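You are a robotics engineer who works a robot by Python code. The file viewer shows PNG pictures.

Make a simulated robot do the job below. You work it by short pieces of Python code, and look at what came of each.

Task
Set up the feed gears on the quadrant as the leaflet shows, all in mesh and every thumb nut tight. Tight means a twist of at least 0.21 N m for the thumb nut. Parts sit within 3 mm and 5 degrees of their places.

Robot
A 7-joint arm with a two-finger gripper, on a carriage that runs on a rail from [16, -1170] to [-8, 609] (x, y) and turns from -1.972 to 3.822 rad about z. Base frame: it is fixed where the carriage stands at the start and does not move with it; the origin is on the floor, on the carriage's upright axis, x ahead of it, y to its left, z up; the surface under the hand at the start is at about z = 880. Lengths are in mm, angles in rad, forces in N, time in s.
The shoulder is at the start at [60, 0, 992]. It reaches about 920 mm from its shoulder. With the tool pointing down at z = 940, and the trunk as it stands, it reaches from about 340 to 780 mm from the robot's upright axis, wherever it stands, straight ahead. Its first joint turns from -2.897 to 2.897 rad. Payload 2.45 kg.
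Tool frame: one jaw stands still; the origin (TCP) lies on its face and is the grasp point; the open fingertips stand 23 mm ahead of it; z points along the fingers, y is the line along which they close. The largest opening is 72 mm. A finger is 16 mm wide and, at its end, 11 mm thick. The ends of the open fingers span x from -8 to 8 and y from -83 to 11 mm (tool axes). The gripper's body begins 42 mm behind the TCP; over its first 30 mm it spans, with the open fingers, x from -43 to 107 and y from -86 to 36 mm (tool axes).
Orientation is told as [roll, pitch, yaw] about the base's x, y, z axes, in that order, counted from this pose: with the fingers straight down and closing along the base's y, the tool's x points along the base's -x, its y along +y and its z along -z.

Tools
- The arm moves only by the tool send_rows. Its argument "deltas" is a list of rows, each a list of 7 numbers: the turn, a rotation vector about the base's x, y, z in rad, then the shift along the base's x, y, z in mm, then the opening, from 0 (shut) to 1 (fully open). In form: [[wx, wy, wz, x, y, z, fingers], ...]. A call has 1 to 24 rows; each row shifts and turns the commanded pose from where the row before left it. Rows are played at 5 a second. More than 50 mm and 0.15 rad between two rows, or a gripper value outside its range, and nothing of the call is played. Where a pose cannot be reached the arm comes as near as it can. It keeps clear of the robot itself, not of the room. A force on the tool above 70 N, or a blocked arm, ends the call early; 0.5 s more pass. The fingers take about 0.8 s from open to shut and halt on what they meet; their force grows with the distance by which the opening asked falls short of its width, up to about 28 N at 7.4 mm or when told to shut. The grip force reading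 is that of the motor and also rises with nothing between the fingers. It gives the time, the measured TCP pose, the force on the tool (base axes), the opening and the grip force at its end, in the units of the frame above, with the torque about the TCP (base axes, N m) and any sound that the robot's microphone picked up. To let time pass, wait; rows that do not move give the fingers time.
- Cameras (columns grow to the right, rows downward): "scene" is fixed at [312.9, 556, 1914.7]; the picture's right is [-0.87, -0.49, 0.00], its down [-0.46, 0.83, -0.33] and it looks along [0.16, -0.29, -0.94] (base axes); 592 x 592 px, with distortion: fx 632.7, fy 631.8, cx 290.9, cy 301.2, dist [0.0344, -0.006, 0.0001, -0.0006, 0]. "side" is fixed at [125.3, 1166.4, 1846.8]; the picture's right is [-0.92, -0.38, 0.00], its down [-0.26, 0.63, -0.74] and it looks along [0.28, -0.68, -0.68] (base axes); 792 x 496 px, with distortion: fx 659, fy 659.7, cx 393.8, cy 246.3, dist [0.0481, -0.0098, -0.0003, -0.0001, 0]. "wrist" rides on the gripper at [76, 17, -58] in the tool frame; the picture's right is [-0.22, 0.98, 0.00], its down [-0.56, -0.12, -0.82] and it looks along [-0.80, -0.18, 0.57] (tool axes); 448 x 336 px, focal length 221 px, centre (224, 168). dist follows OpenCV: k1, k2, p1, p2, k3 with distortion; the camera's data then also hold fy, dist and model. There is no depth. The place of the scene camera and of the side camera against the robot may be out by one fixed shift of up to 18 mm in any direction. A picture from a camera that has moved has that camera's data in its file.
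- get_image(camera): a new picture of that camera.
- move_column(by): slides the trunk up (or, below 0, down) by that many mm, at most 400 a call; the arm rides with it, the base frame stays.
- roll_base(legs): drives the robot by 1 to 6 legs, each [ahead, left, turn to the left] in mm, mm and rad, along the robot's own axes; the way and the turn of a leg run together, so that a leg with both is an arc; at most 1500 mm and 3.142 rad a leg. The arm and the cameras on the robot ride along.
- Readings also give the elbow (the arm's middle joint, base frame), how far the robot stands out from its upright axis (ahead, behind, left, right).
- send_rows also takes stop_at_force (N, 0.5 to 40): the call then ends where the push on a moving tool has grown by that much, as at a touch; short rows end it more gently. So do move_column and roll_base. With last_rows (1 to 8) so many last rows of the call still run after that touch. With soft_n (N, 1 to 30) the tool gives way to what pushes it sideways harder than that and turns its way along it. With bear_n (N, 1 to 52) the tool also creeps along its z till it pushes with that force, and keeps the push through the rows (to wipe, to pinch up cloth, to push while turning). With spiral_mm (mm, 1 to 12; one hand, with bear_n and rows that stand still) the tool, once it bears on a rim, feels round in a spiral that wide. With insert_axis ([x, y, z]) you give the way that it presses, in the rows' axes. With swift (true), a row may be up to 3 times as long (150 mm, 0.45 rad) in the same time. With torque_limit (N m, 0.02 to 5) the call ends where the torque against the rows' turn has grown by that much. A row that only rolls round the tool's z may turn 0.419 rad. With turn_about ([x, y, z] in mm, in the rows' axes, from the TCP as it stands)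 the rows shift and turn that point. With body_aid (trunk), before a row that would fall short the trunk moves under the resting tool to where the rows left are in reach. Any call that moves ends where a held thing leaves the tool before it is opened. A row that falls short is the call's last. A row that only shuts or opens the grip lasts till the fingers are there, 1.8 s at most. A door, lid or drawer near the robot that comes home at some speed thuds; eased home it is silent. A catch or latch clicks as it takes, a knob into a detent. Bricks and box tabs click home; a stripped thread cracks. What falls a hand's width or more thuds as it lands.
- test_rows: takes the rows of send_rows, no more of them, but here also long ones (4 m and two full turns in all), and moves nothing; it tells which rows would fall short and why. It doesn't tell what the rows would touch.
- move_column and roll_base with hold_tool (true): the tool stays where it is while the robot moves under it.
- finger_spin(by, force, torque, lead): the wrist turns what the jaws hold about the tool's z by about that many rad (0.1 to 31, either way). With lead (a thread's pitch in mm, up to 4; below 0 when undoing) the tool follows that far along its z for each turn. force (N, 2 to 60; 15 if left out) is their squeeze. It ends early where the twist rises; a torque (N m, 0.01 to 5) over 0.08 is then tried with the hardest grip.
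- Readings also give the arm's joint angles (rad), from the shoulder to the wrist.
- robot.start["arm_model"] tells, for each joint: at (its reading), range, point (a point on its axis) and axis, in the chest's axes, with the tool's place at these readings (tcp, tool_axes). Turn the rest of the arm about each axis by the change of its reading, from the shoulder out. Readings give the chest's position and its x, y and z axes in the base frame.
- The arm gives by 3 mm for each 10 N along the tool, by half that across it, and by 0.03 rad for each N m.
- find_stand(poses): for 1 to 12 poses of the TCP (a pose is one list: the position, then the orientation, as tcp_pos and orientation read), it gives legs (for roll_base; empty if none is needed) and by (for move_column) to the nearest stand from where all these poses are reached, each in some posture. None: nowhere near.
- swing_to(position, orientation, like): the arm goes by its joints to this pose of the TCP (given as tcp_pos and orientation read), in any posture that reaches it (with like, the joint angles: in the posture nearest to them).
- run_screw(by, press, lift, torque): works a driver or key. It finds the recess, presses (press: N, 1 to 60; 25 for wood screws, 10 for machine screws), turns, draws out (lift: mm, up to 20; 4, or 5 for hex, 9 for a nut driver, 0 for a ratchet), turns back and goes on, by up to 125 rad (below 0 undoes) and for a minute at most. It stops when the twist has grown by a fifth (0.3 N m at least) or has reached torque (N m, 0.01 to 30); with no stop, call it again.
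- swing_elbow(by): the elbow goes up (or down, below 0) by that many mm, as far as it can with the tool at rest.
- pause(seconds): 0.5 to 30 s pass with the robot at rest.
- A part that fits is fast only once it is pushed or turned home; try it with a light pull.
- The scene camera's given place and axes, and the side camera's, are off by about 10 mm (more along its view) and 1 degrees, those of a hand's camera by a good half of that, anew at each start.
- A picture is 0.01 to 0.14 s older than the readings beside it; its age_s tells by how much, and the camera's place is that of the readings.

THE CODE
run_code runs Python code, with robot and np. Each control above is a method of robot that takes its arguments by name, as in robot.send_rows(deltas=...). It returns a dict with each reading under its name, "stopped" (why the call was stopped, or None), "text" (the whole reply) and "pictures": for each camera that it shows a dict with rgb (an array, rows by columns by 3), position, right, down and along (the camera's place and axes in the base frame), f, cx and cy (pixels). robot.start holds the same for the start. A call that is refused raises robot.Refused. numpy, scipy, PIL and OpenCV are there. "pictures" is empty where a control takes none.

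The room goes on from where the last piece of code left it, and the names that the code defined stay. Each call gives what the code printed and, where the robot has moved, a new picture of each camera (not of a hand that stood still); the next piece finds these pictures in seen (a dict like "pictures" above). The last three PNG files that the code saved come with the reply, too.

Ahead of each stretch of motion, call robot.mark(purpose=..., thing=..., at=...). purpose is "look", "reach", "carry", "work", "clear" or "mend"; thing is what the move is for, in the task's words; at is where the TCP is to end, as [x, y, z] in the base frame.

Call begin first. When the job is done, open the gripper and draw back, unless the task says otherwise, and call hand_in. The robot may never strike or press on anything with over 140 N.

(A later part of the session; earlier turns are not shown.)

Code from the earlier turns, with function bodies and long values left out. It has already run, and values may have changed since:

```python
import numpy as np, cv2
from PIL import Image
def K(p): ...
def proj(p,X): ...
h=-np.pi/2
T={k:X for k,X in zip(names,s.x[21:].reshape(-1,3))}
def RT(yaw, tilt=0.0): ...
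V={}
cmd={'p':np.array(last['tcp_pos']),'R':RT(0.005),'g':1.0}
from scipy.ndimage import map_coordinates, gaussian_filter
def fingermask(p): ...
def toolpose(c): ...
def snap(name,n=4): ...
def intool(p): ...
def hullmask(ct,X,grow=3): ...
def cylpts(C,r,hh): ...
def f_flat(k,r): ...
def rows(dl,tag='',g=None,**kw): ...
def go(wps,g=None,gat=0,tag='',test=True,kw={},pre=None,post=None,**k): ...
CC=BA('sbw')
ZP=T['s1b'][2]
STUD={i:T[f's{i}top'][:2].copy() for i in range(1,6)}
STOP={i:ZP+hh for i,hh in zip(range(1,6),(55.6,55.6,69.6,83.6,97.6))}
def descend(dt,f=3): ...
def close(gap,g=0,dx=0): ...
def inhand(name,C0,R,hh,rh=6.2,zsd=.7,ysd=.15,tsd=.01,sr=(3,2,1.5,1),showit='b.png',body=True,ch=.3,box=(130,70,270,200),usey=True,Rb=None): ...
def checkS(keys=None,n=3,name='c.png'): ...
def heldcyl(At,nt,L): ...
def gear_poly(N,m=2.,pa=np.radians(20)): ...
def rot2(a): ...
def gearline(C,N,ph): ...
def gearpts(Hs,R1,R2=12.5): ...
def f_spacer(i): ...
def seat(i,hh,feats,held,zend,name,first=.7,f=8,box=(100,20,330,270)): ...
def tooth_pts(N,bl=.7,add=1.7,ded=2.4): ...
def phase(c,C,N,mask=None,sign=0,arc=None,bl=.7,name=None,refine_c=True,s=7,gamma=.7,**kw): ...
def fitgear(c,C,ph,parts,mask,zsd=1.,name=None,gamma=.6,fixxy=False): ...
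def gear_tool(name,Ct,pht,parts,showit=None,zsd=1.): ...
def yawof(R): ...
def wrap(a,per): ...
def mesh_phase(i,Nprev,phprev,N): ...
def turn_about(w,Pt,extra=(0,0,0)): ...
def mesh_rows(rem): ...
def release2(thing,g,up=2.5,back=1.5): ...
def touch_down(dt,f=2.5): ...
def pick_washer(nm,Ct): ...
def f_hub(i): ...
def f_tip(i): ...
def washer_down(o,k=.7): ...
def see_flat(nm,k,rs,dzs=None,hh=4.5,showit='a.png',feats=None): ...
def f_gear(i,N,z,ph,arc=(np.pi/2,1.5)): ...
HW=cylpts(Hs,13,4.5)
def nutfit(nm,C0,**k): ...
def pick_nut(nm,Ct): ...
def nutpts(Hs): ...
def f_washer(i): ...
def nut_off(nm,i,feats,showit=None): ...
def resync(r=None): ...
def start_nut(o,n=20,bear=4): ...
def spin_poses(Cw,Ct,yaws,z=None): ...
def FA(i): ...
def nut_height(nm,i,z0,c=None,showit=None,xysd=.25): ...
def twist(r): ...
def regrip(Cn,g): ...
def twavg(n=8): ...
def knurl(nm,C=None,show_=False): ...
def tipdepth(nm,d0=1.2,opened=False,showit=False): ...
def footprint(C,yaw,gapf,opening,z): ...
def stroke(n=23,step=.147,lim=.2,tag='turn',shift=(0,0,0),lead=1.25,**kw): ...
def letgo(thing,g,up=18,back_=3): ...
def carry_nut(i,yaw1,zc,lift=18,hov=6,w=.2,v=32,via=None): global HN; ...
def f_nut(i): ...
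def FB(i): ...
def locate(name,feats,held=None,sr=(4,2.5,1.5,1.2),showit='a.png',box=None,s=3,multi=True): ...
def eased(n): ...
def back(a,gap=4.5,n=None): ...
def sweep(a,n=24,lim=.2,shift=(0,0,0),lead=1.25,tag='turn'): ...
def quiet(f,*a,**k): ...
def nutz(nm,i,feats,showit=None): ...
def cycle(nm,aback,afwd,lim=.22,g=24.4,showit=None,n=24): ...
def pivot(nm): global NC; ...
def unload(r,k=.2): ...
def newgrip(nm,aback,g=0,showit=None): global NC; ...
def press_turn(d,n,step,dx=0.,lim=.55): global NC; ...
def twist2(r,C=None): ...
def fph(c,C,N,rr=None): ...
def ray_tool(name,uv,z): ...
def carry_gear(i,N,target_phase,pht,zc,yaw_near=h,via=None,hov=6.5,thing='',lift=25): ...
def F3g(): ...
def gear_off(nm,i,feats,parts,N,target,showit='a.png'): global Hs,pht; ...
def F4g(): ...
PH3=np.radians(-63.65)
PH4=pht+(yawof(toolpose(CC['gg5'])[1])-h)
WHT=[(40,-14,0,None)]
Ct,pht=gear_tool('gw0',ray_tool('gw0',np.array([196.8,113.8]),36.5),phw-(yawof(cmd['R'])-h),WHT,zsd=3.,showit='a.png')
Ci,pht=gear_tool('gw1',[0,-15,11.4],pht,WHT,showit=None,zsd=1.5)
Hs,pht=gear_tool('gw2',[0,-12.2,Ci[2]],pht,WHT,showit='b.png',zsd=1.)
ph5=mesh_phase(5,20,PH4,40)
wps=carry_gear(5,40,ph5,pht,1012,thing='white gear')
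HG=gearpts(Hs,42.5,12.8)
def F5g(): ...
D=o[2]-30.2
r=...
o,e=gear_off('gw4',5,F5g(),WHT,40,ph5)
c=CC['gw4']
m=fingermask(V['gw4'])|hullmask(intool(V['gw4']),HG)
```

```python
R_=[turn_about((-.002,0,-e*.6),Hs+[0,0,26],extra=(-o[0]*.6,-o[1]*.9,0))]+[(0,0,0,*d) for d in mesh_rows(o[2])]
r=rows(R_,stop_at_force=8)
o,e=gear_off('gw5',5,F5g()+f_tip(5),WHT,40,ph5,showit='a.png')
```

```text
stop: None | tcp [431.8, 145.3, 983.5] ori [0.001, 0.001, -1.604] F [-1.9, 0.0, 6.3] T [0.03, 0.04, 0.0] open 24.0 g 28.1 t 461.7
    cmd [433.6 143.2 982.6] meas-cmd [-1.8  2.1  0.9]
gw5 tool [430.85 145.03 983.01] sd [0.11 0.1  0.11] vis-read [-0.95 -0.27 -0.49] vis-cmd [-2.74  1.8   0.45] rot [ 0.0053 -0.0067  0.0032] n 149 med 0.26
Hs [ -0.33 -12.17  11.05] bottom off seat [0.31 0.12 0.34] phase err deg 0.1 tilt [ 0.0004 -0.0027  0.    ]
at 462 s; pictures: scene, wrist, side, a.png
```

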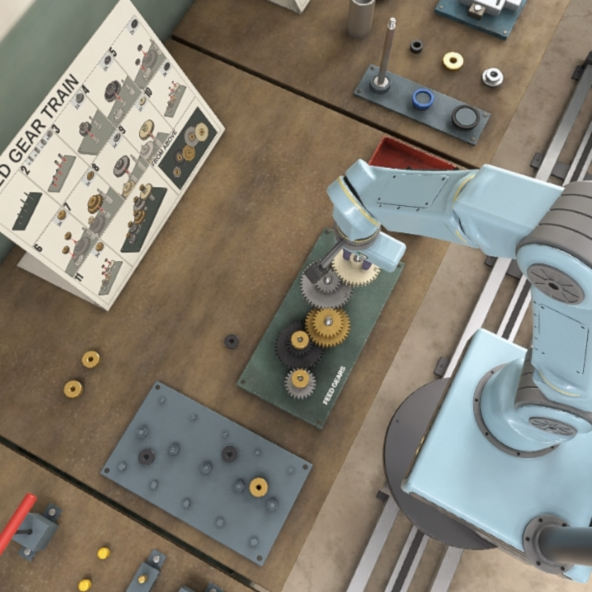

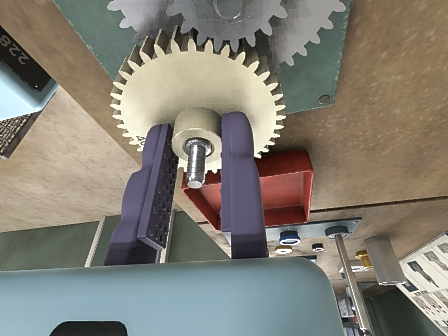

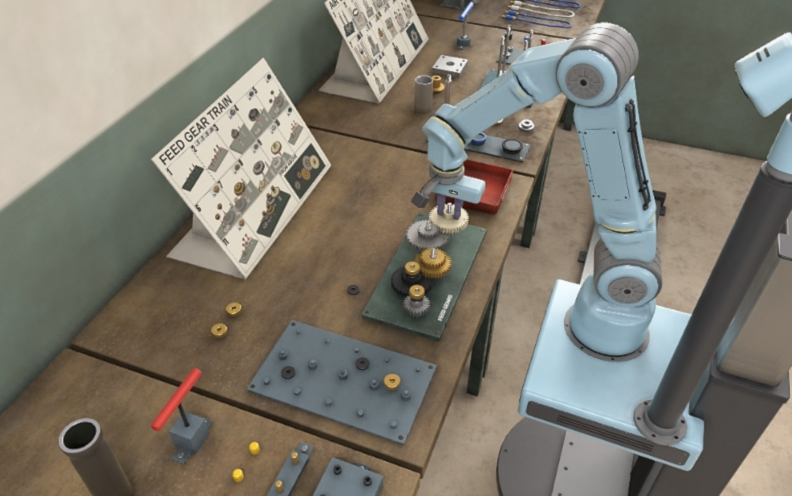

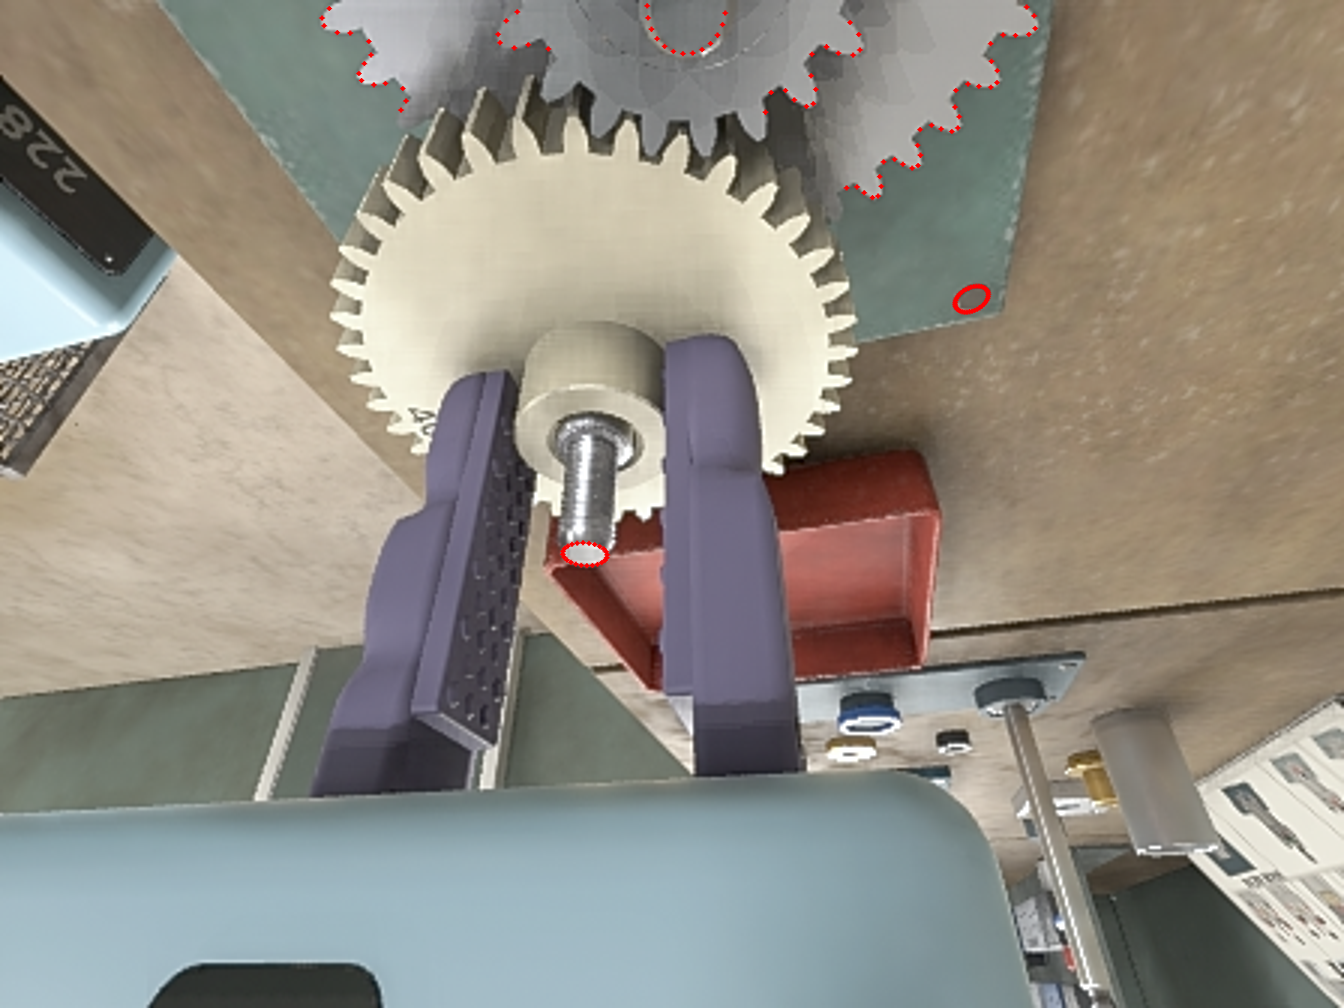

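```python
PH5=pht+(yawof(toolpose(CC['gw5'])[1])-h)
Sn,Dn=checkS(['wA','wC','wD','nutE','nutA','nutB'])
r=rows([(0,0,1.5)]);r=letgo('white gear',38,up=26,back_=2.5)
R=RT(h);P=T['wA']+R[:,1]*15.2+[0,0,18.1+24]+[.5,-1,1]
robot.mark(purpose='reach',thing='washer for stud 3',at=(P-[0,0,24]).round(1).tolist())
p0=cmd['p'].copy()
r=go([(p0+[2,2,22],None),(np.r_[p0[:2]*.4+P[:2]*.6+[20,-10],1025],R),(np.r_[P[:2],P[2]+40],R),(P,R)],v=38,blend=28)
Ct,e,n=see_flat('wA0','wA',[12.9,4.3])
```

```text
{'wA': [0.99, 0.99], 'wC': [0.99, 0.99], 'wD': [1.0, 1.0], 'nutE': [0.99, 0.99], 'nutA': [1.0, 1.0], 'nutB': [1.0, 1.0]}
 stop: None | tcp [431.7, 145.5, 983.5] ori [0.001, -0.001, -1.604] F [0.6, -1.4, 2.3] T [-0.04, -0.01, 0.02] open 24.0 g 28.0 t 462.1
    cmd [433.6 143.2 984.1] meas-cmd [-1.9  2.3 -0.6]
 stop: None | tcp [435.7, 141.5, 1008.8] ori [-0.005, -0.005, -1.605] F [-0.2, 0.3, 0.4] T [0.01, 0.0, -0.01] open 37.7 g 0.0 t 463.6
    cmd [ 436.1  143.1 1010.1] meas-cmd [-0.4 -1.6 -1.3]
 stop: None | tcp [562.2, 349.0, 925.7] ori [0.004, 0.006, -1.569] F [-0.5, 0.5, -0.8] T [-0.02, 0.02, 0.0] open 37.7 g 0.1 t 466.0
    cmd [564.4 348.9 928. ] meas-cmd [-2.2  0.1 -2.3]
    q [-0.436, 0.621, -0.222, 1.714, -0.075, 0.962, 1.452] trunk [-474.0, 116.0]
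wA [549.5  350.51 884.92] map [548.7 349.9 884.9] e 0.31 107 tool [ -0.82 -11.71  40.5 ]
at 466 s; pictures: scene, wrist, side, a.png
```

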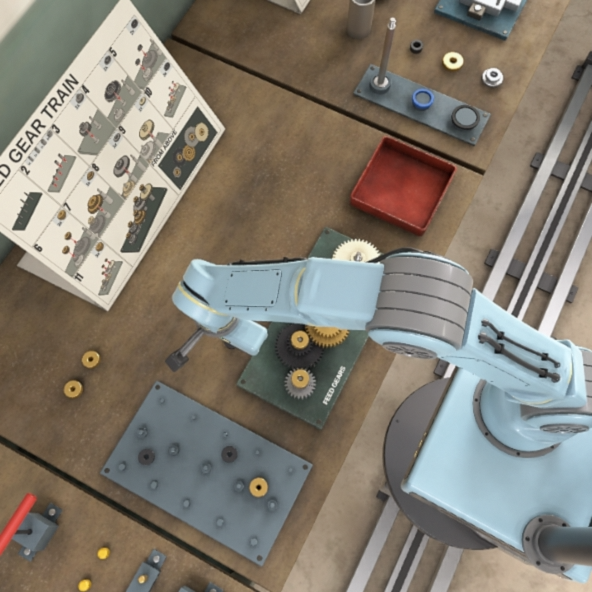

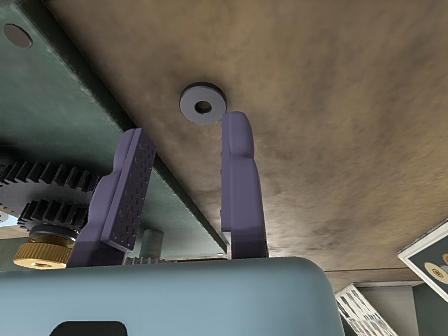

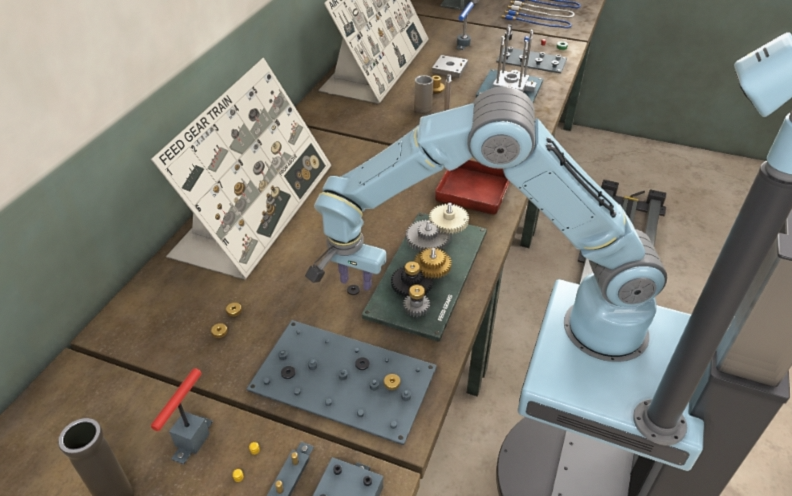

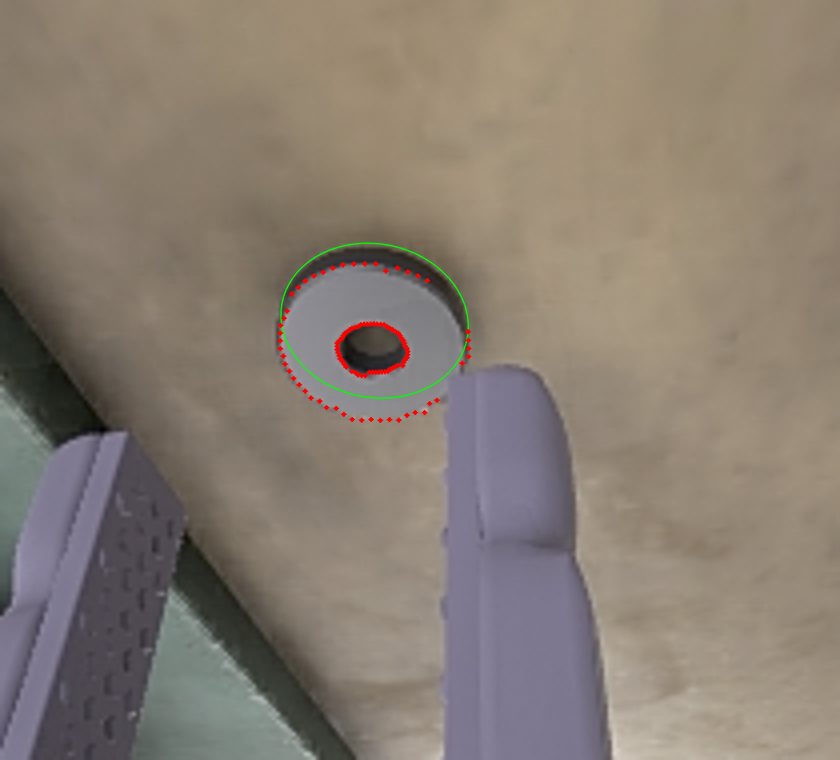

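```python
Hs,nh=pick_washer('wA',Ct)
```

```text
stop: stopped in row 11: the force on the tool changed by as much as was asked; the commanded pose now lies on the r | tcp [565.6, 349.8, 904.8] ori [0.001, 0.005, -1.567] F [0.5, -0.6, -0.2] T [0.02, 0.01, 0.0] open 37.7 g 0.1 t 468.8
    cmd [567.9 348.3 904.8] meas-cmd [-2.3  1.5  0. ]
in hand [ -0.5  -16.42  17.89] [-0.002 -0.     1.   ] dr [-0.33  0.08] med 0.22 112
 stop: None | tcp [563.2, 348.2, 903.0] ori [0.001, 0.005, -1.567] F [-0.1, 0.0, -0.2] T [-0.04, 0.01, -0.02] open 25.1 g 28.2 t 469.4
    ['mean force: [0.32, -0.03, -0.05]']
    cmd [564.5 348.3 905.2] meas-cmd [-1.3 -0.1 -2.2]
in hand [ -0.07 -12.68  18.05] [-0.002 -0.     1.   ] dr [-0.23  0.29] med 0.27 97
at 469 s; pictures: scene, wrist, side, c.png, b.png
```

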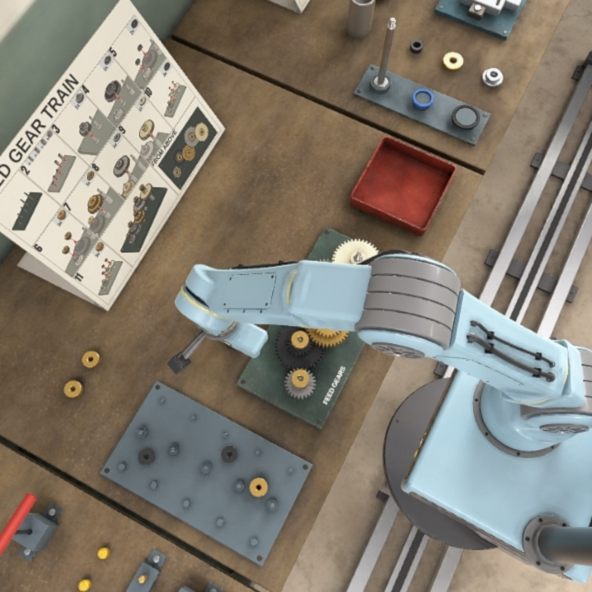

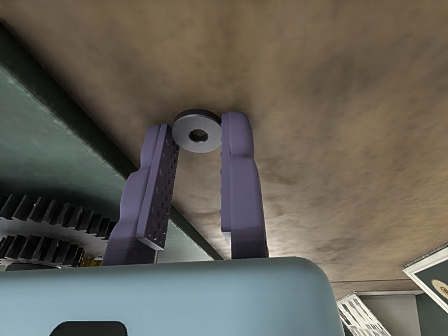

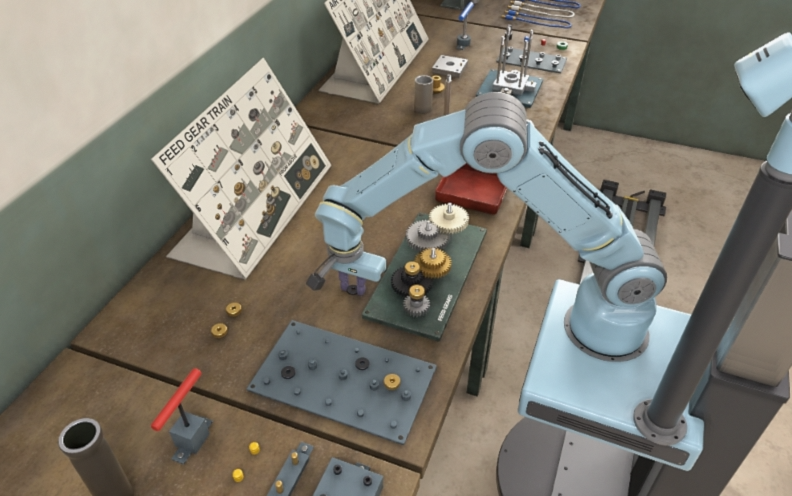

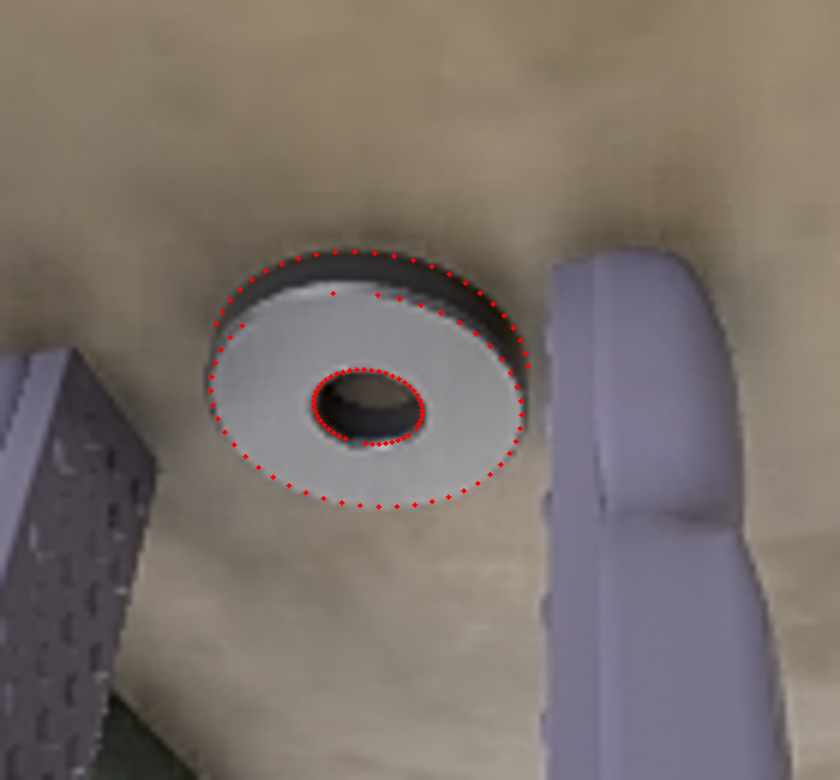

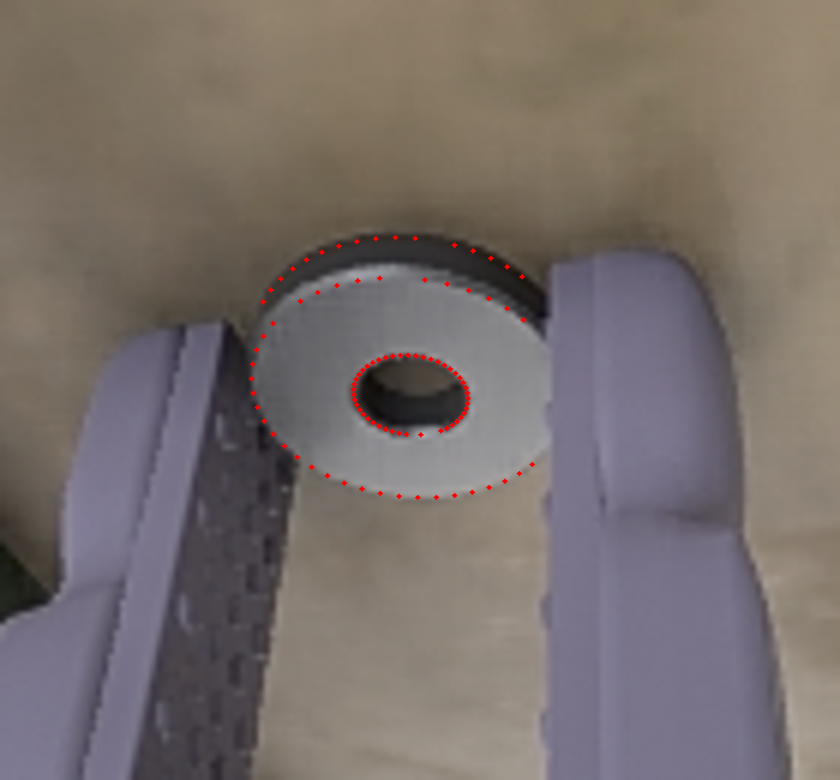

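```python
def carry_washer(i,zc,yaw1=h,hov=5.5,via=None,off=(1.5,-.8),lift=25):
    global HW
    R0_=cmd['R'];y0=yawof(R0_); c0=cmd['p']+R0_@Hs; HW=cylpts(Hs,13.3,4.8)
    c1=np.r_[STUD[i]+off,STOP[i]+hov+4.5]
    Pe=c1-RT(yaw1)@Hs; robot.mark(purpose='carry',thing=f'washer for stud {i}',at=(Pe-[0,0,hov+18.6]).round(1).tolist())
    zt=zc+4.5; pts=[c0+[0,0,lift]]+(via or [np.r_[c0[:2]*.8+c1[:2]*.2,zt]])+[np.r_[c1[:2],max(zt,c1[2]+22)],c1]
    L=np.cumsum([0]+[np.linalg.norm(b-a) for a,b in zip(pts[:-2],pts[1:-1])]);fr=np.r_[L/L[-1],1]
    return [(p-RT(y0+(yaw1-y0)*f)@Hs,RT(y0+(yaw1-y0)*f)) for p,f in zip(pts,fr)]
def FG(i):
    a=yawof(cmd['R'])+np.pi;F=[f_flat('q3',4.1),f_flat('q4',4.1),f_flat('q1',4.1),f_flat('q2',4.1)]
    if i==3: F+=f_gear(3,24,ZP+49.5,PH3,(a,1.5))+f_gear(3,36,ZP+35.5,PH3,(np.pi,1.2))+f_gear(4,44,ZP+49.5,PH4,(0.3,1.0))+f_nut(2)+f_nut(1)+f_tip(4)+f_tip(5)
    if i==4: F+=f_gear(4,20,ZP+63.5,PH4,(a,1.5))+f_gear(4,44,ZP+49.5,PH4,(a,1.5))+f_gear(3,24,ZP+49.5,PH3,(np.pi,1.6))+f_gear(5,40,ZP+63.5,PH5,(-np.pi/2,2.2))+f_tip(5)+f_nut(2)
    if i==5: F+=f_gear(5,40,ZP+63.5,PH5,(a,1.9))+f_gear(4,44,ZP+49.5,PH4,(.3,1.3))+f_gear(4,20,ZP+63.5,PH4,(0,3.2))
    return F
def washer_off(nm,i,showit='a.png',refit=True):
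    global Hs,nh
    snap(nm,6)
    if refit: Hs,nh=inhand(nm,Hs,13,4.5,rh=4.3,zsd=.4,showit='b.png' if showit else None)
    c,tp,tR=locate(nm,FG(i),held=HW,showit=showit); o=(tp+tR@(Hs+4.5*nh))-np.r_[STUD[i],STOP[i]]; print('washer off',o.round(2)); return o
r=go(carry_washer(3,992),v=34,blend=26)
o=washer_off('wA1',3)
```

```text
stop: None | tcp [424.4, 255.7, 988.9] ori [0.002, 0.003, -1.57] F [-0.2, 1.0, 0.0] T [0.0, -0.01, -0.03] open 25.1 g 27.9 t 471.9
    cmd [427.1 257.2 991.7] meas-cmd [-2.7 -1.5 -2.8]
    q [-0.412, 0.22, -0.3, 2.175, -0.133, 0.883, 1.388] trunk [-474.0, 116.0]
in hand [  0.17 -12.6   18.25] [-0.005  0.     1.   ] dr [0.11 0.  ] med 0.2 86
wA1 tool [424.01 257.62 988.34] sd [0.14 0.1  0.15] vis-read [-0.39  1.92 -0.56] vis-cmd [-3.14  0.43 -3.39] rot [ 0.0038 -0.0021  0.0023] n 334 med 0.16
washer off [-1.5  -0.09  1.89]
at 472 s; pictures: scene, wrist, side, b.png, a.png
```

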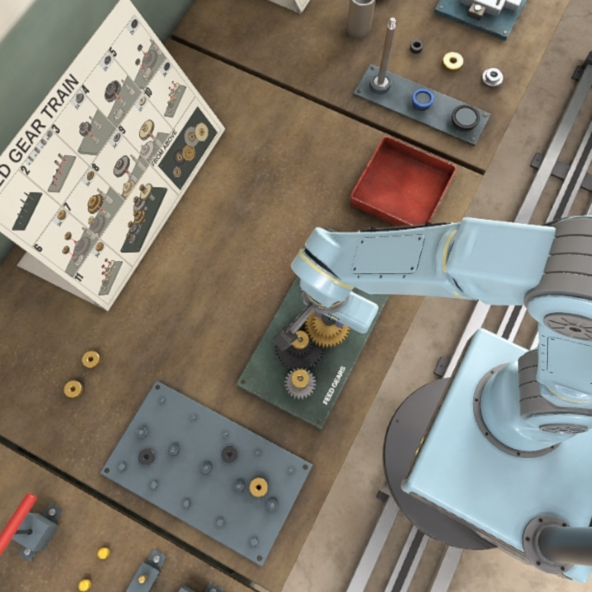

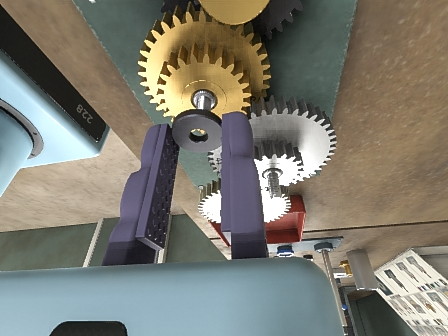

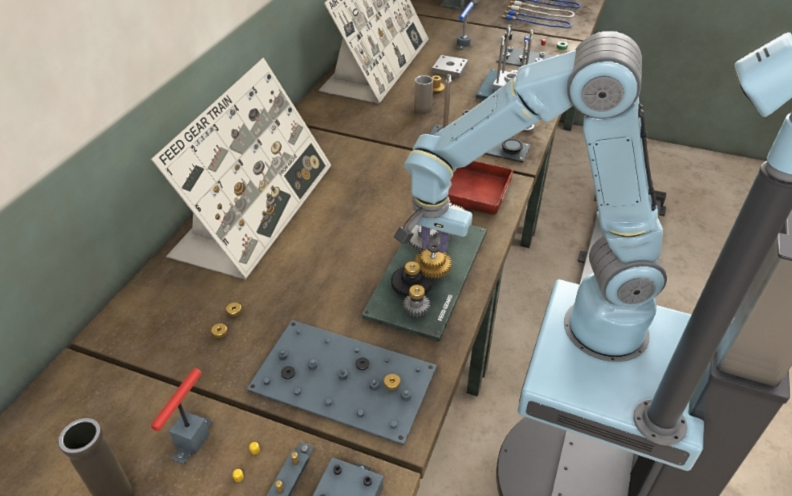

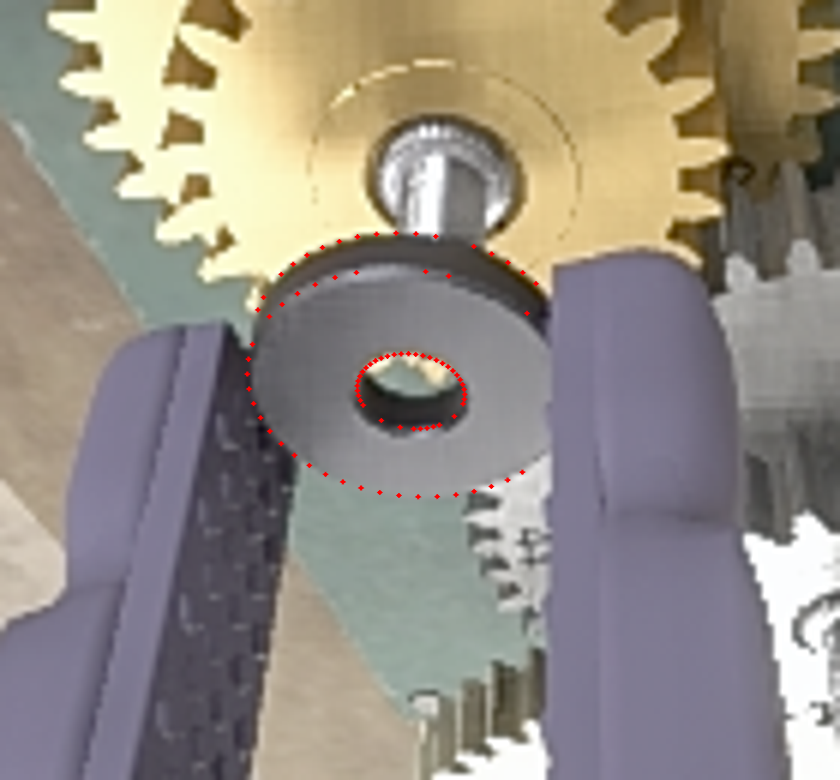

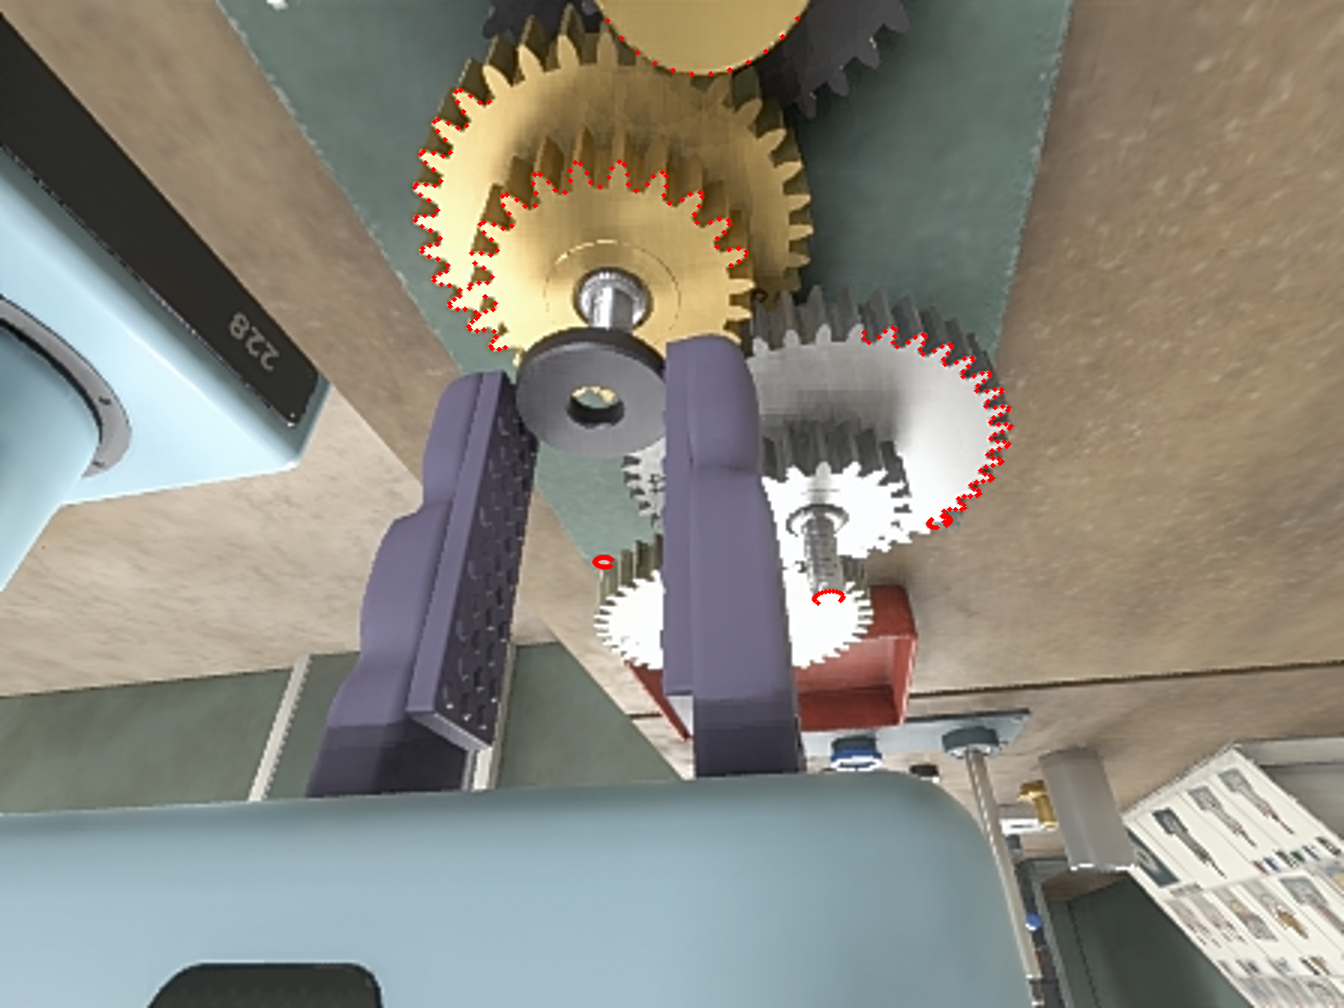

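```python
def washer_down(o,k=.8):
    z=[o[2]-.4,o[2]-.9,1,0,-1,-2.2,-4,-7,-11,-15,-17.5,-18.5,-19.5,-20.5,-21.5,-22.3]
    z=z[:2]+[a for a in z[2:] if a<z[1]-.3]
    R_=[(0,0,b-a) for a,b in zip([o[2]]+z[:-1],z)];R_[0]=(-o[0]*k,-o[1]*k,R_[0][2]); return rows(R_,stop_at_force=5)
r=washer_down(o)
o=washer_off('wA2',3,refit=False)
```

```text
stop: stopped in row 7: the force on the tool changed by as much as was asked; the commanded pose now lies on the ro | tcp [426.8, 258.1, 986.6] ori [0.002, 0.001, -1.57] F [0.0, -1.1, -0.6] T [0.0, 0.01, 0.03] open 25.1 g 28.0 t 473.8
    cmd [428.4 257.3 986.6] meas-cmd [-1.6  0.8  0. ]
wA2 tool [425.13 258.81 985.63] sd [0.13 0.09 0.14] vis-read [-1.67  0.71 -0.97] vis-cmd [-3.22  1.55 -0.97] rot [ 0.0028 -0.002   0.0031] n 347 med 0.16
washer off [-0.39  1.07 -0.83]
at 474 s; pictures: scene, wrist, side, a.png
```

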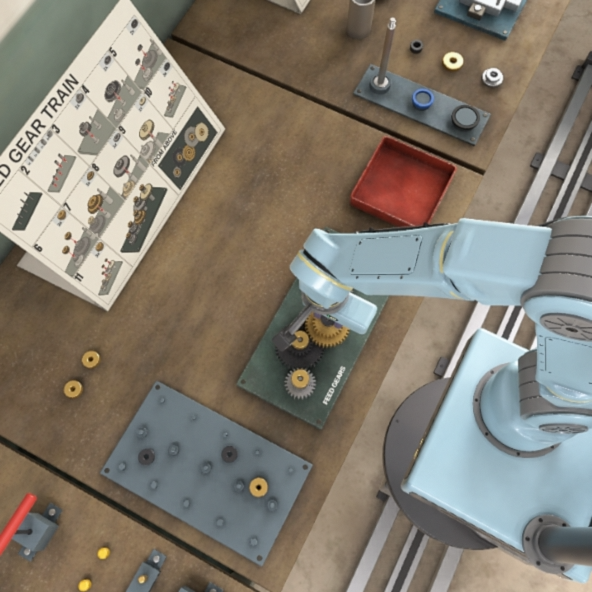

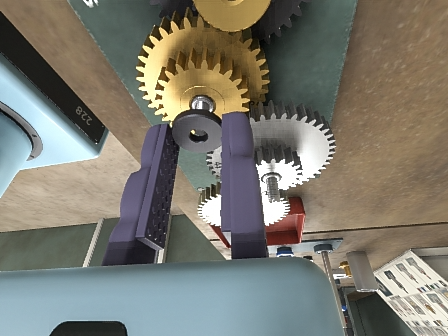

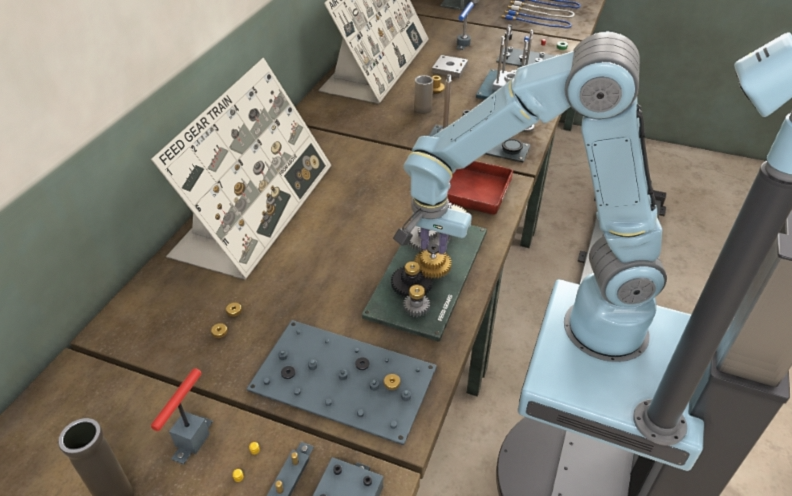

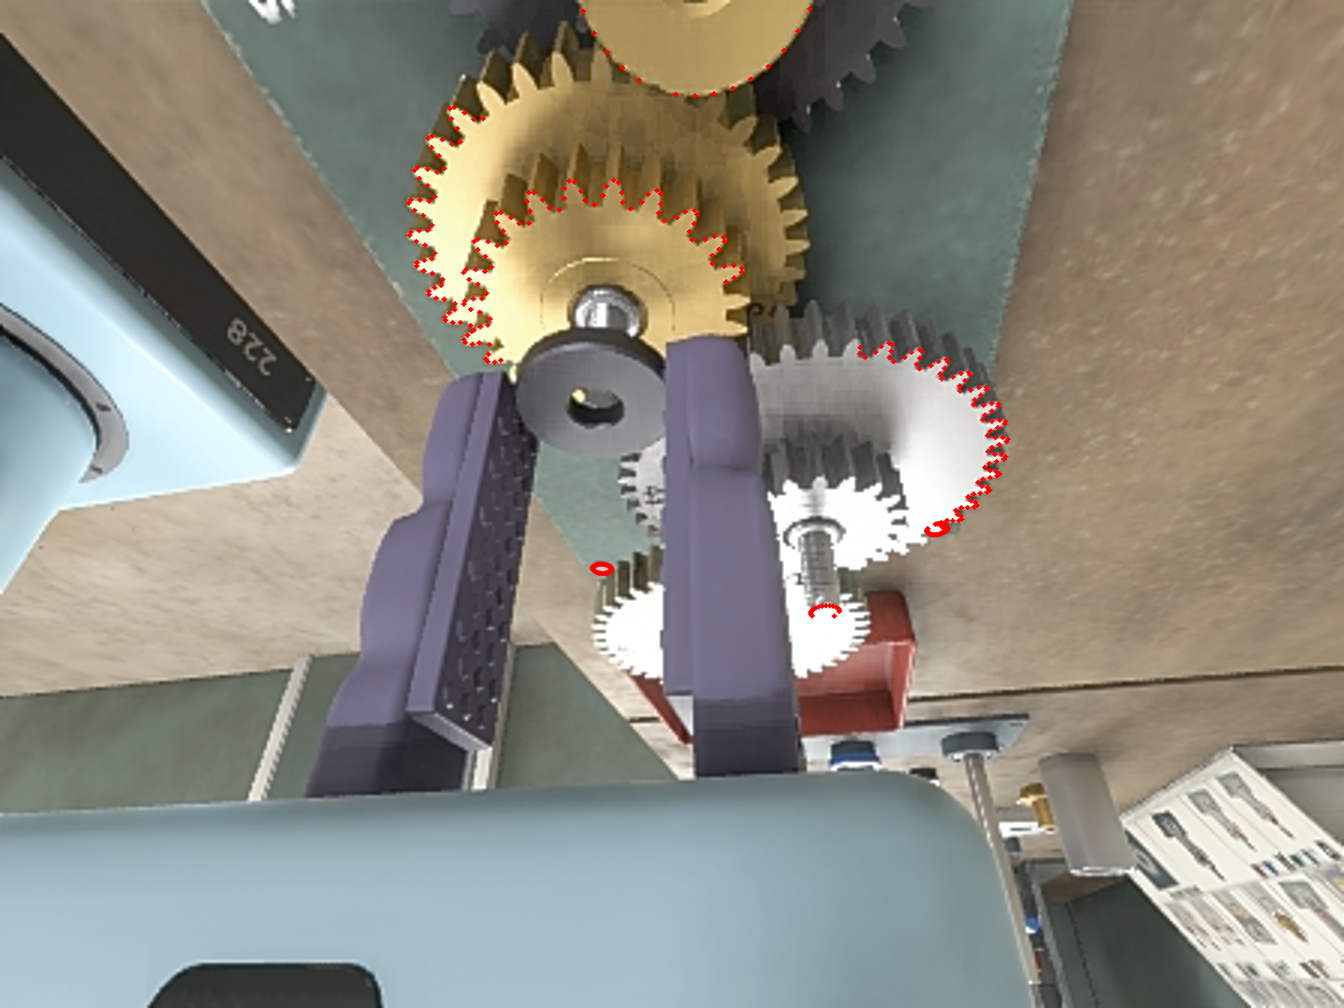

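```python
Hs,nh=inhand('wA2',Hs,13,4.5,rh=4.3,zsd=.4,showit=None)
r=washer_down(o,k=.9)
o=washer_off('wA3',3,refit=True)
```

```text
in hand [  0.07 -12.6   18.42] [-0.005  0.     1.   ] dr [0.17 0.01] med 0.17 78
 stop: stopped in row 13: the force on the tool changed by as much as was asked; the commanded pose now lies on the r | tcp [426.6, 255.5, 968.4] ori [0.003, 0.005, -1.568] F [0.0, -0.8, 0.1] T [-0.04, -0.01, -0.01] open 25.1 g 27.9 t 476.9
    cmd [428.7 256.3 968.4] meas-cmd [-2.1 -0.8  0. ]
in hand [ -0.01 -12.63  18.59] [-0.003 -0.     1.   ] dr [ 0.23 -0.11] med 0.13 91
wA3 tool [425.76 257.2  967.34] sd [0.11 0.09 0.13] vis-read [-0.84  1.7  -1.06] vis-cmd [-2.94  0.9  -1.06] rot [ 0.0044 -0.0016  0.0022] n 296 med 0.16
washer off [  0.2   -0.67 -19.45]
at 477 s; pictures: scene, wrist, side, b.png, a.png
```

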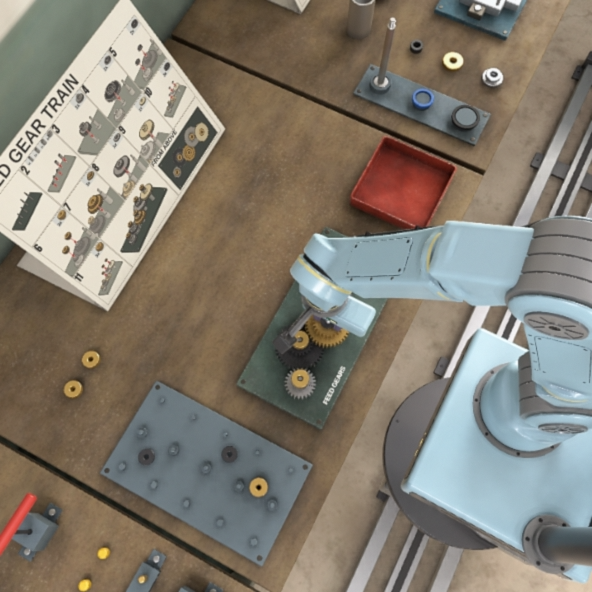

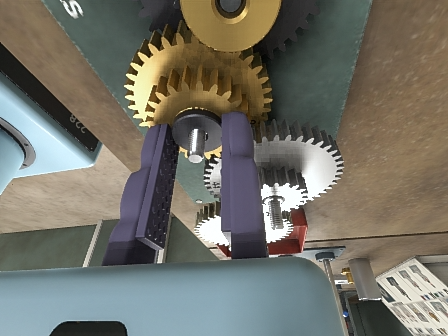

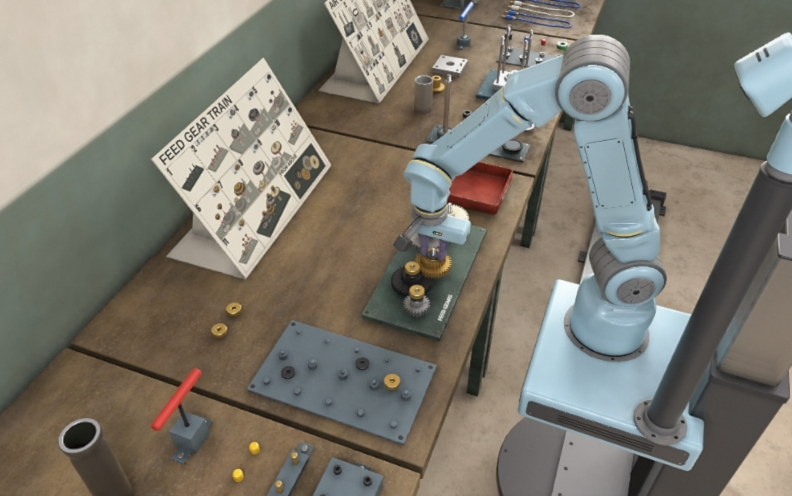

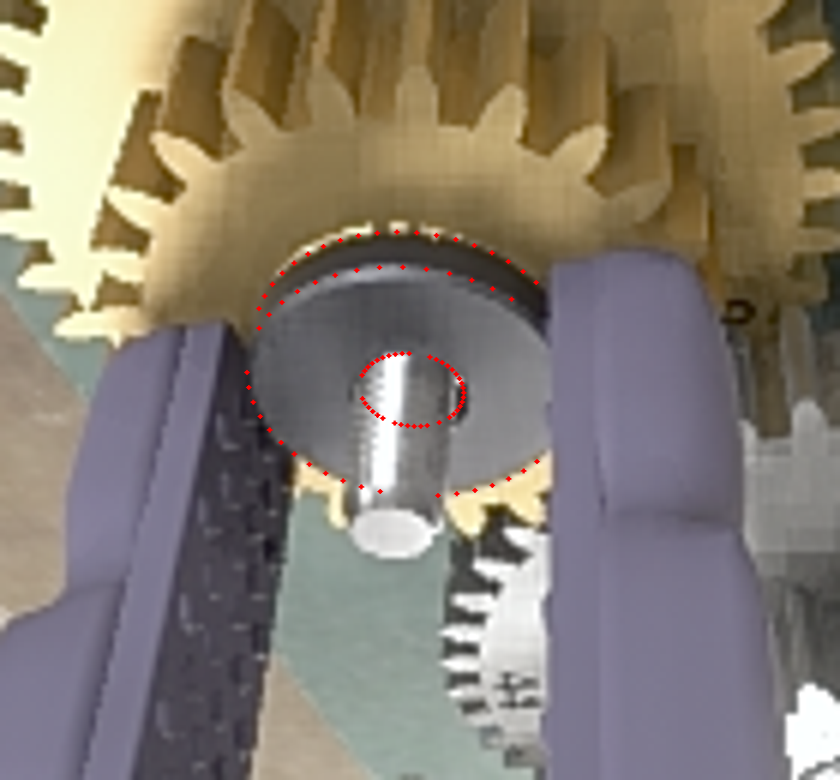

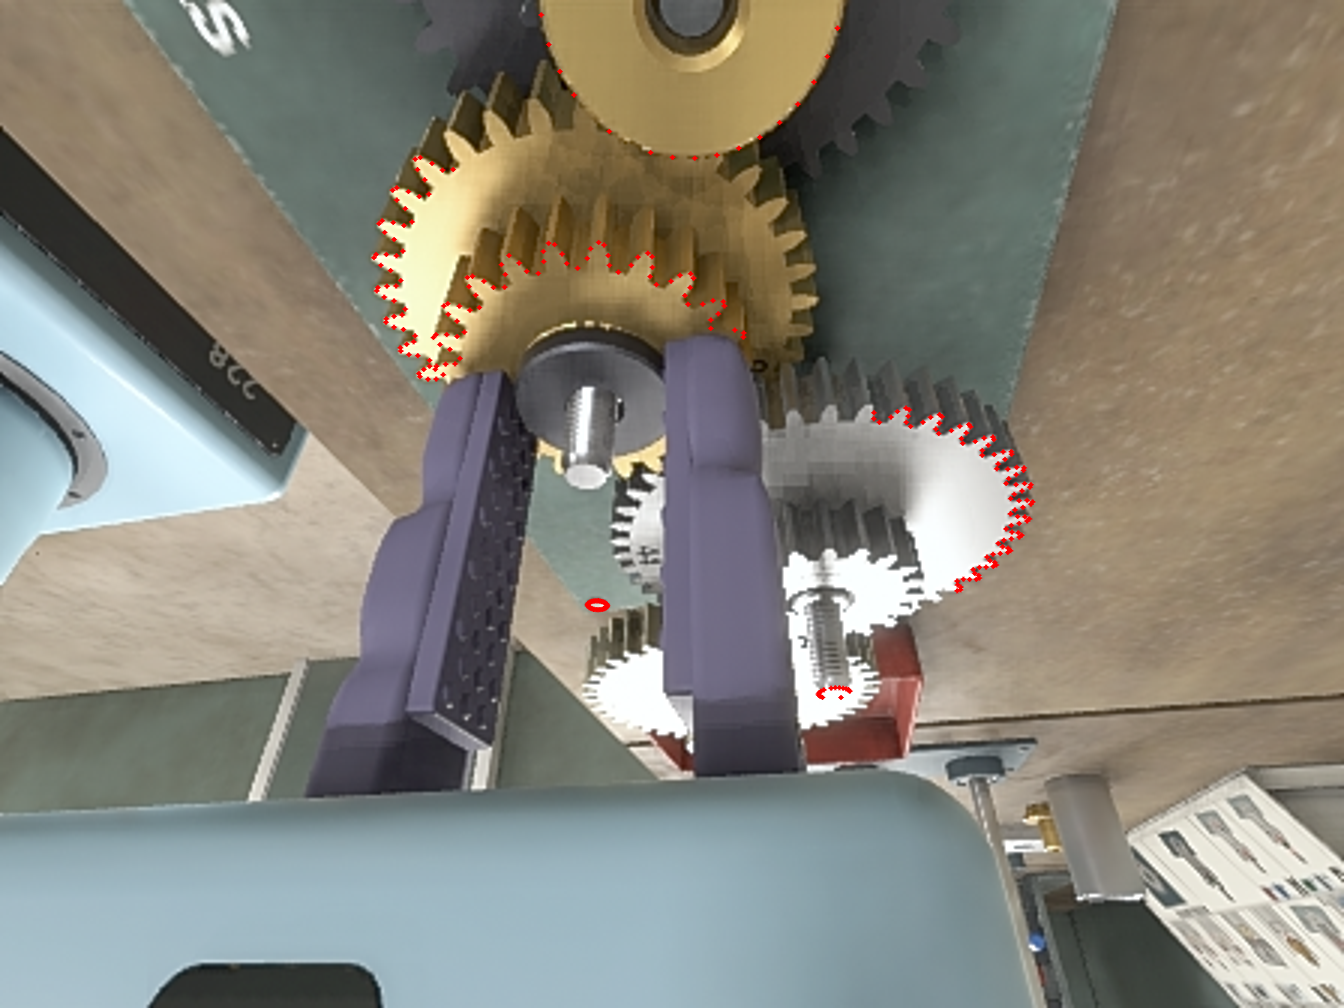

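```python
Sn,Dn=checkS(['wC','wD','nutE','nutA','nutB'],n=6)
# top view of the peg board at its surface
def topview(c,x0,x1,y0,y1,z,s=4):
    X,Y=np.meshgrid(np.arange(x0,x1,1/s),np.arange(y1,y0,-1/s));u=proj(c,np.c_[X.ravel(),Y.ravel(),np.full(X.size,z)])
    im=np.stack([map_coordinates(c['f32'][...,k],[u[:,1],u[:,0]],order=3,mode='nearest') for k in range(3)],-1).reshape(*X.shape,3)
    return np.clip(255*(np.clip(im,0,255)/255)**.8,0,255).astype(np.uint8),lambda P:np.round(np.c_[(P[:,0]-x0)*s,(y1-P[:,1])*s]).astype(np.int32)
im,f=topview(Sn,320,640,455,645,889)
im=np.ascontiguousarray(im)
for k,yaw,gap,op in(('wC',h,15.2,38),('wD',h,15.2,38),('nutE',0,16.6,38)):
    for L in footprint(T[k],yaw,gap,op,889): cv2.polylines(im,[f(L)],True,(0,255,0),1)
for x in range(350,640,50): cv2.putText(im,str(x),(int((x-320)*4),15),0,.5,(255,255,0))
for y in range(475,645,25): cv2.putText(im,str(y),(0,int((645-y)*4)),0,.5,(255,255,0))
Image.fromarray(im).save('a.png')
```

```text
{'wC': [1.0, 0.99], 'wD': [1.0, 1.0], 'nutE': [0.99, 0.99], 'nutA': [1.0, 1.0], 'nutB': [1.0, 1.0]}
at 477 s; pictures: a.png
```

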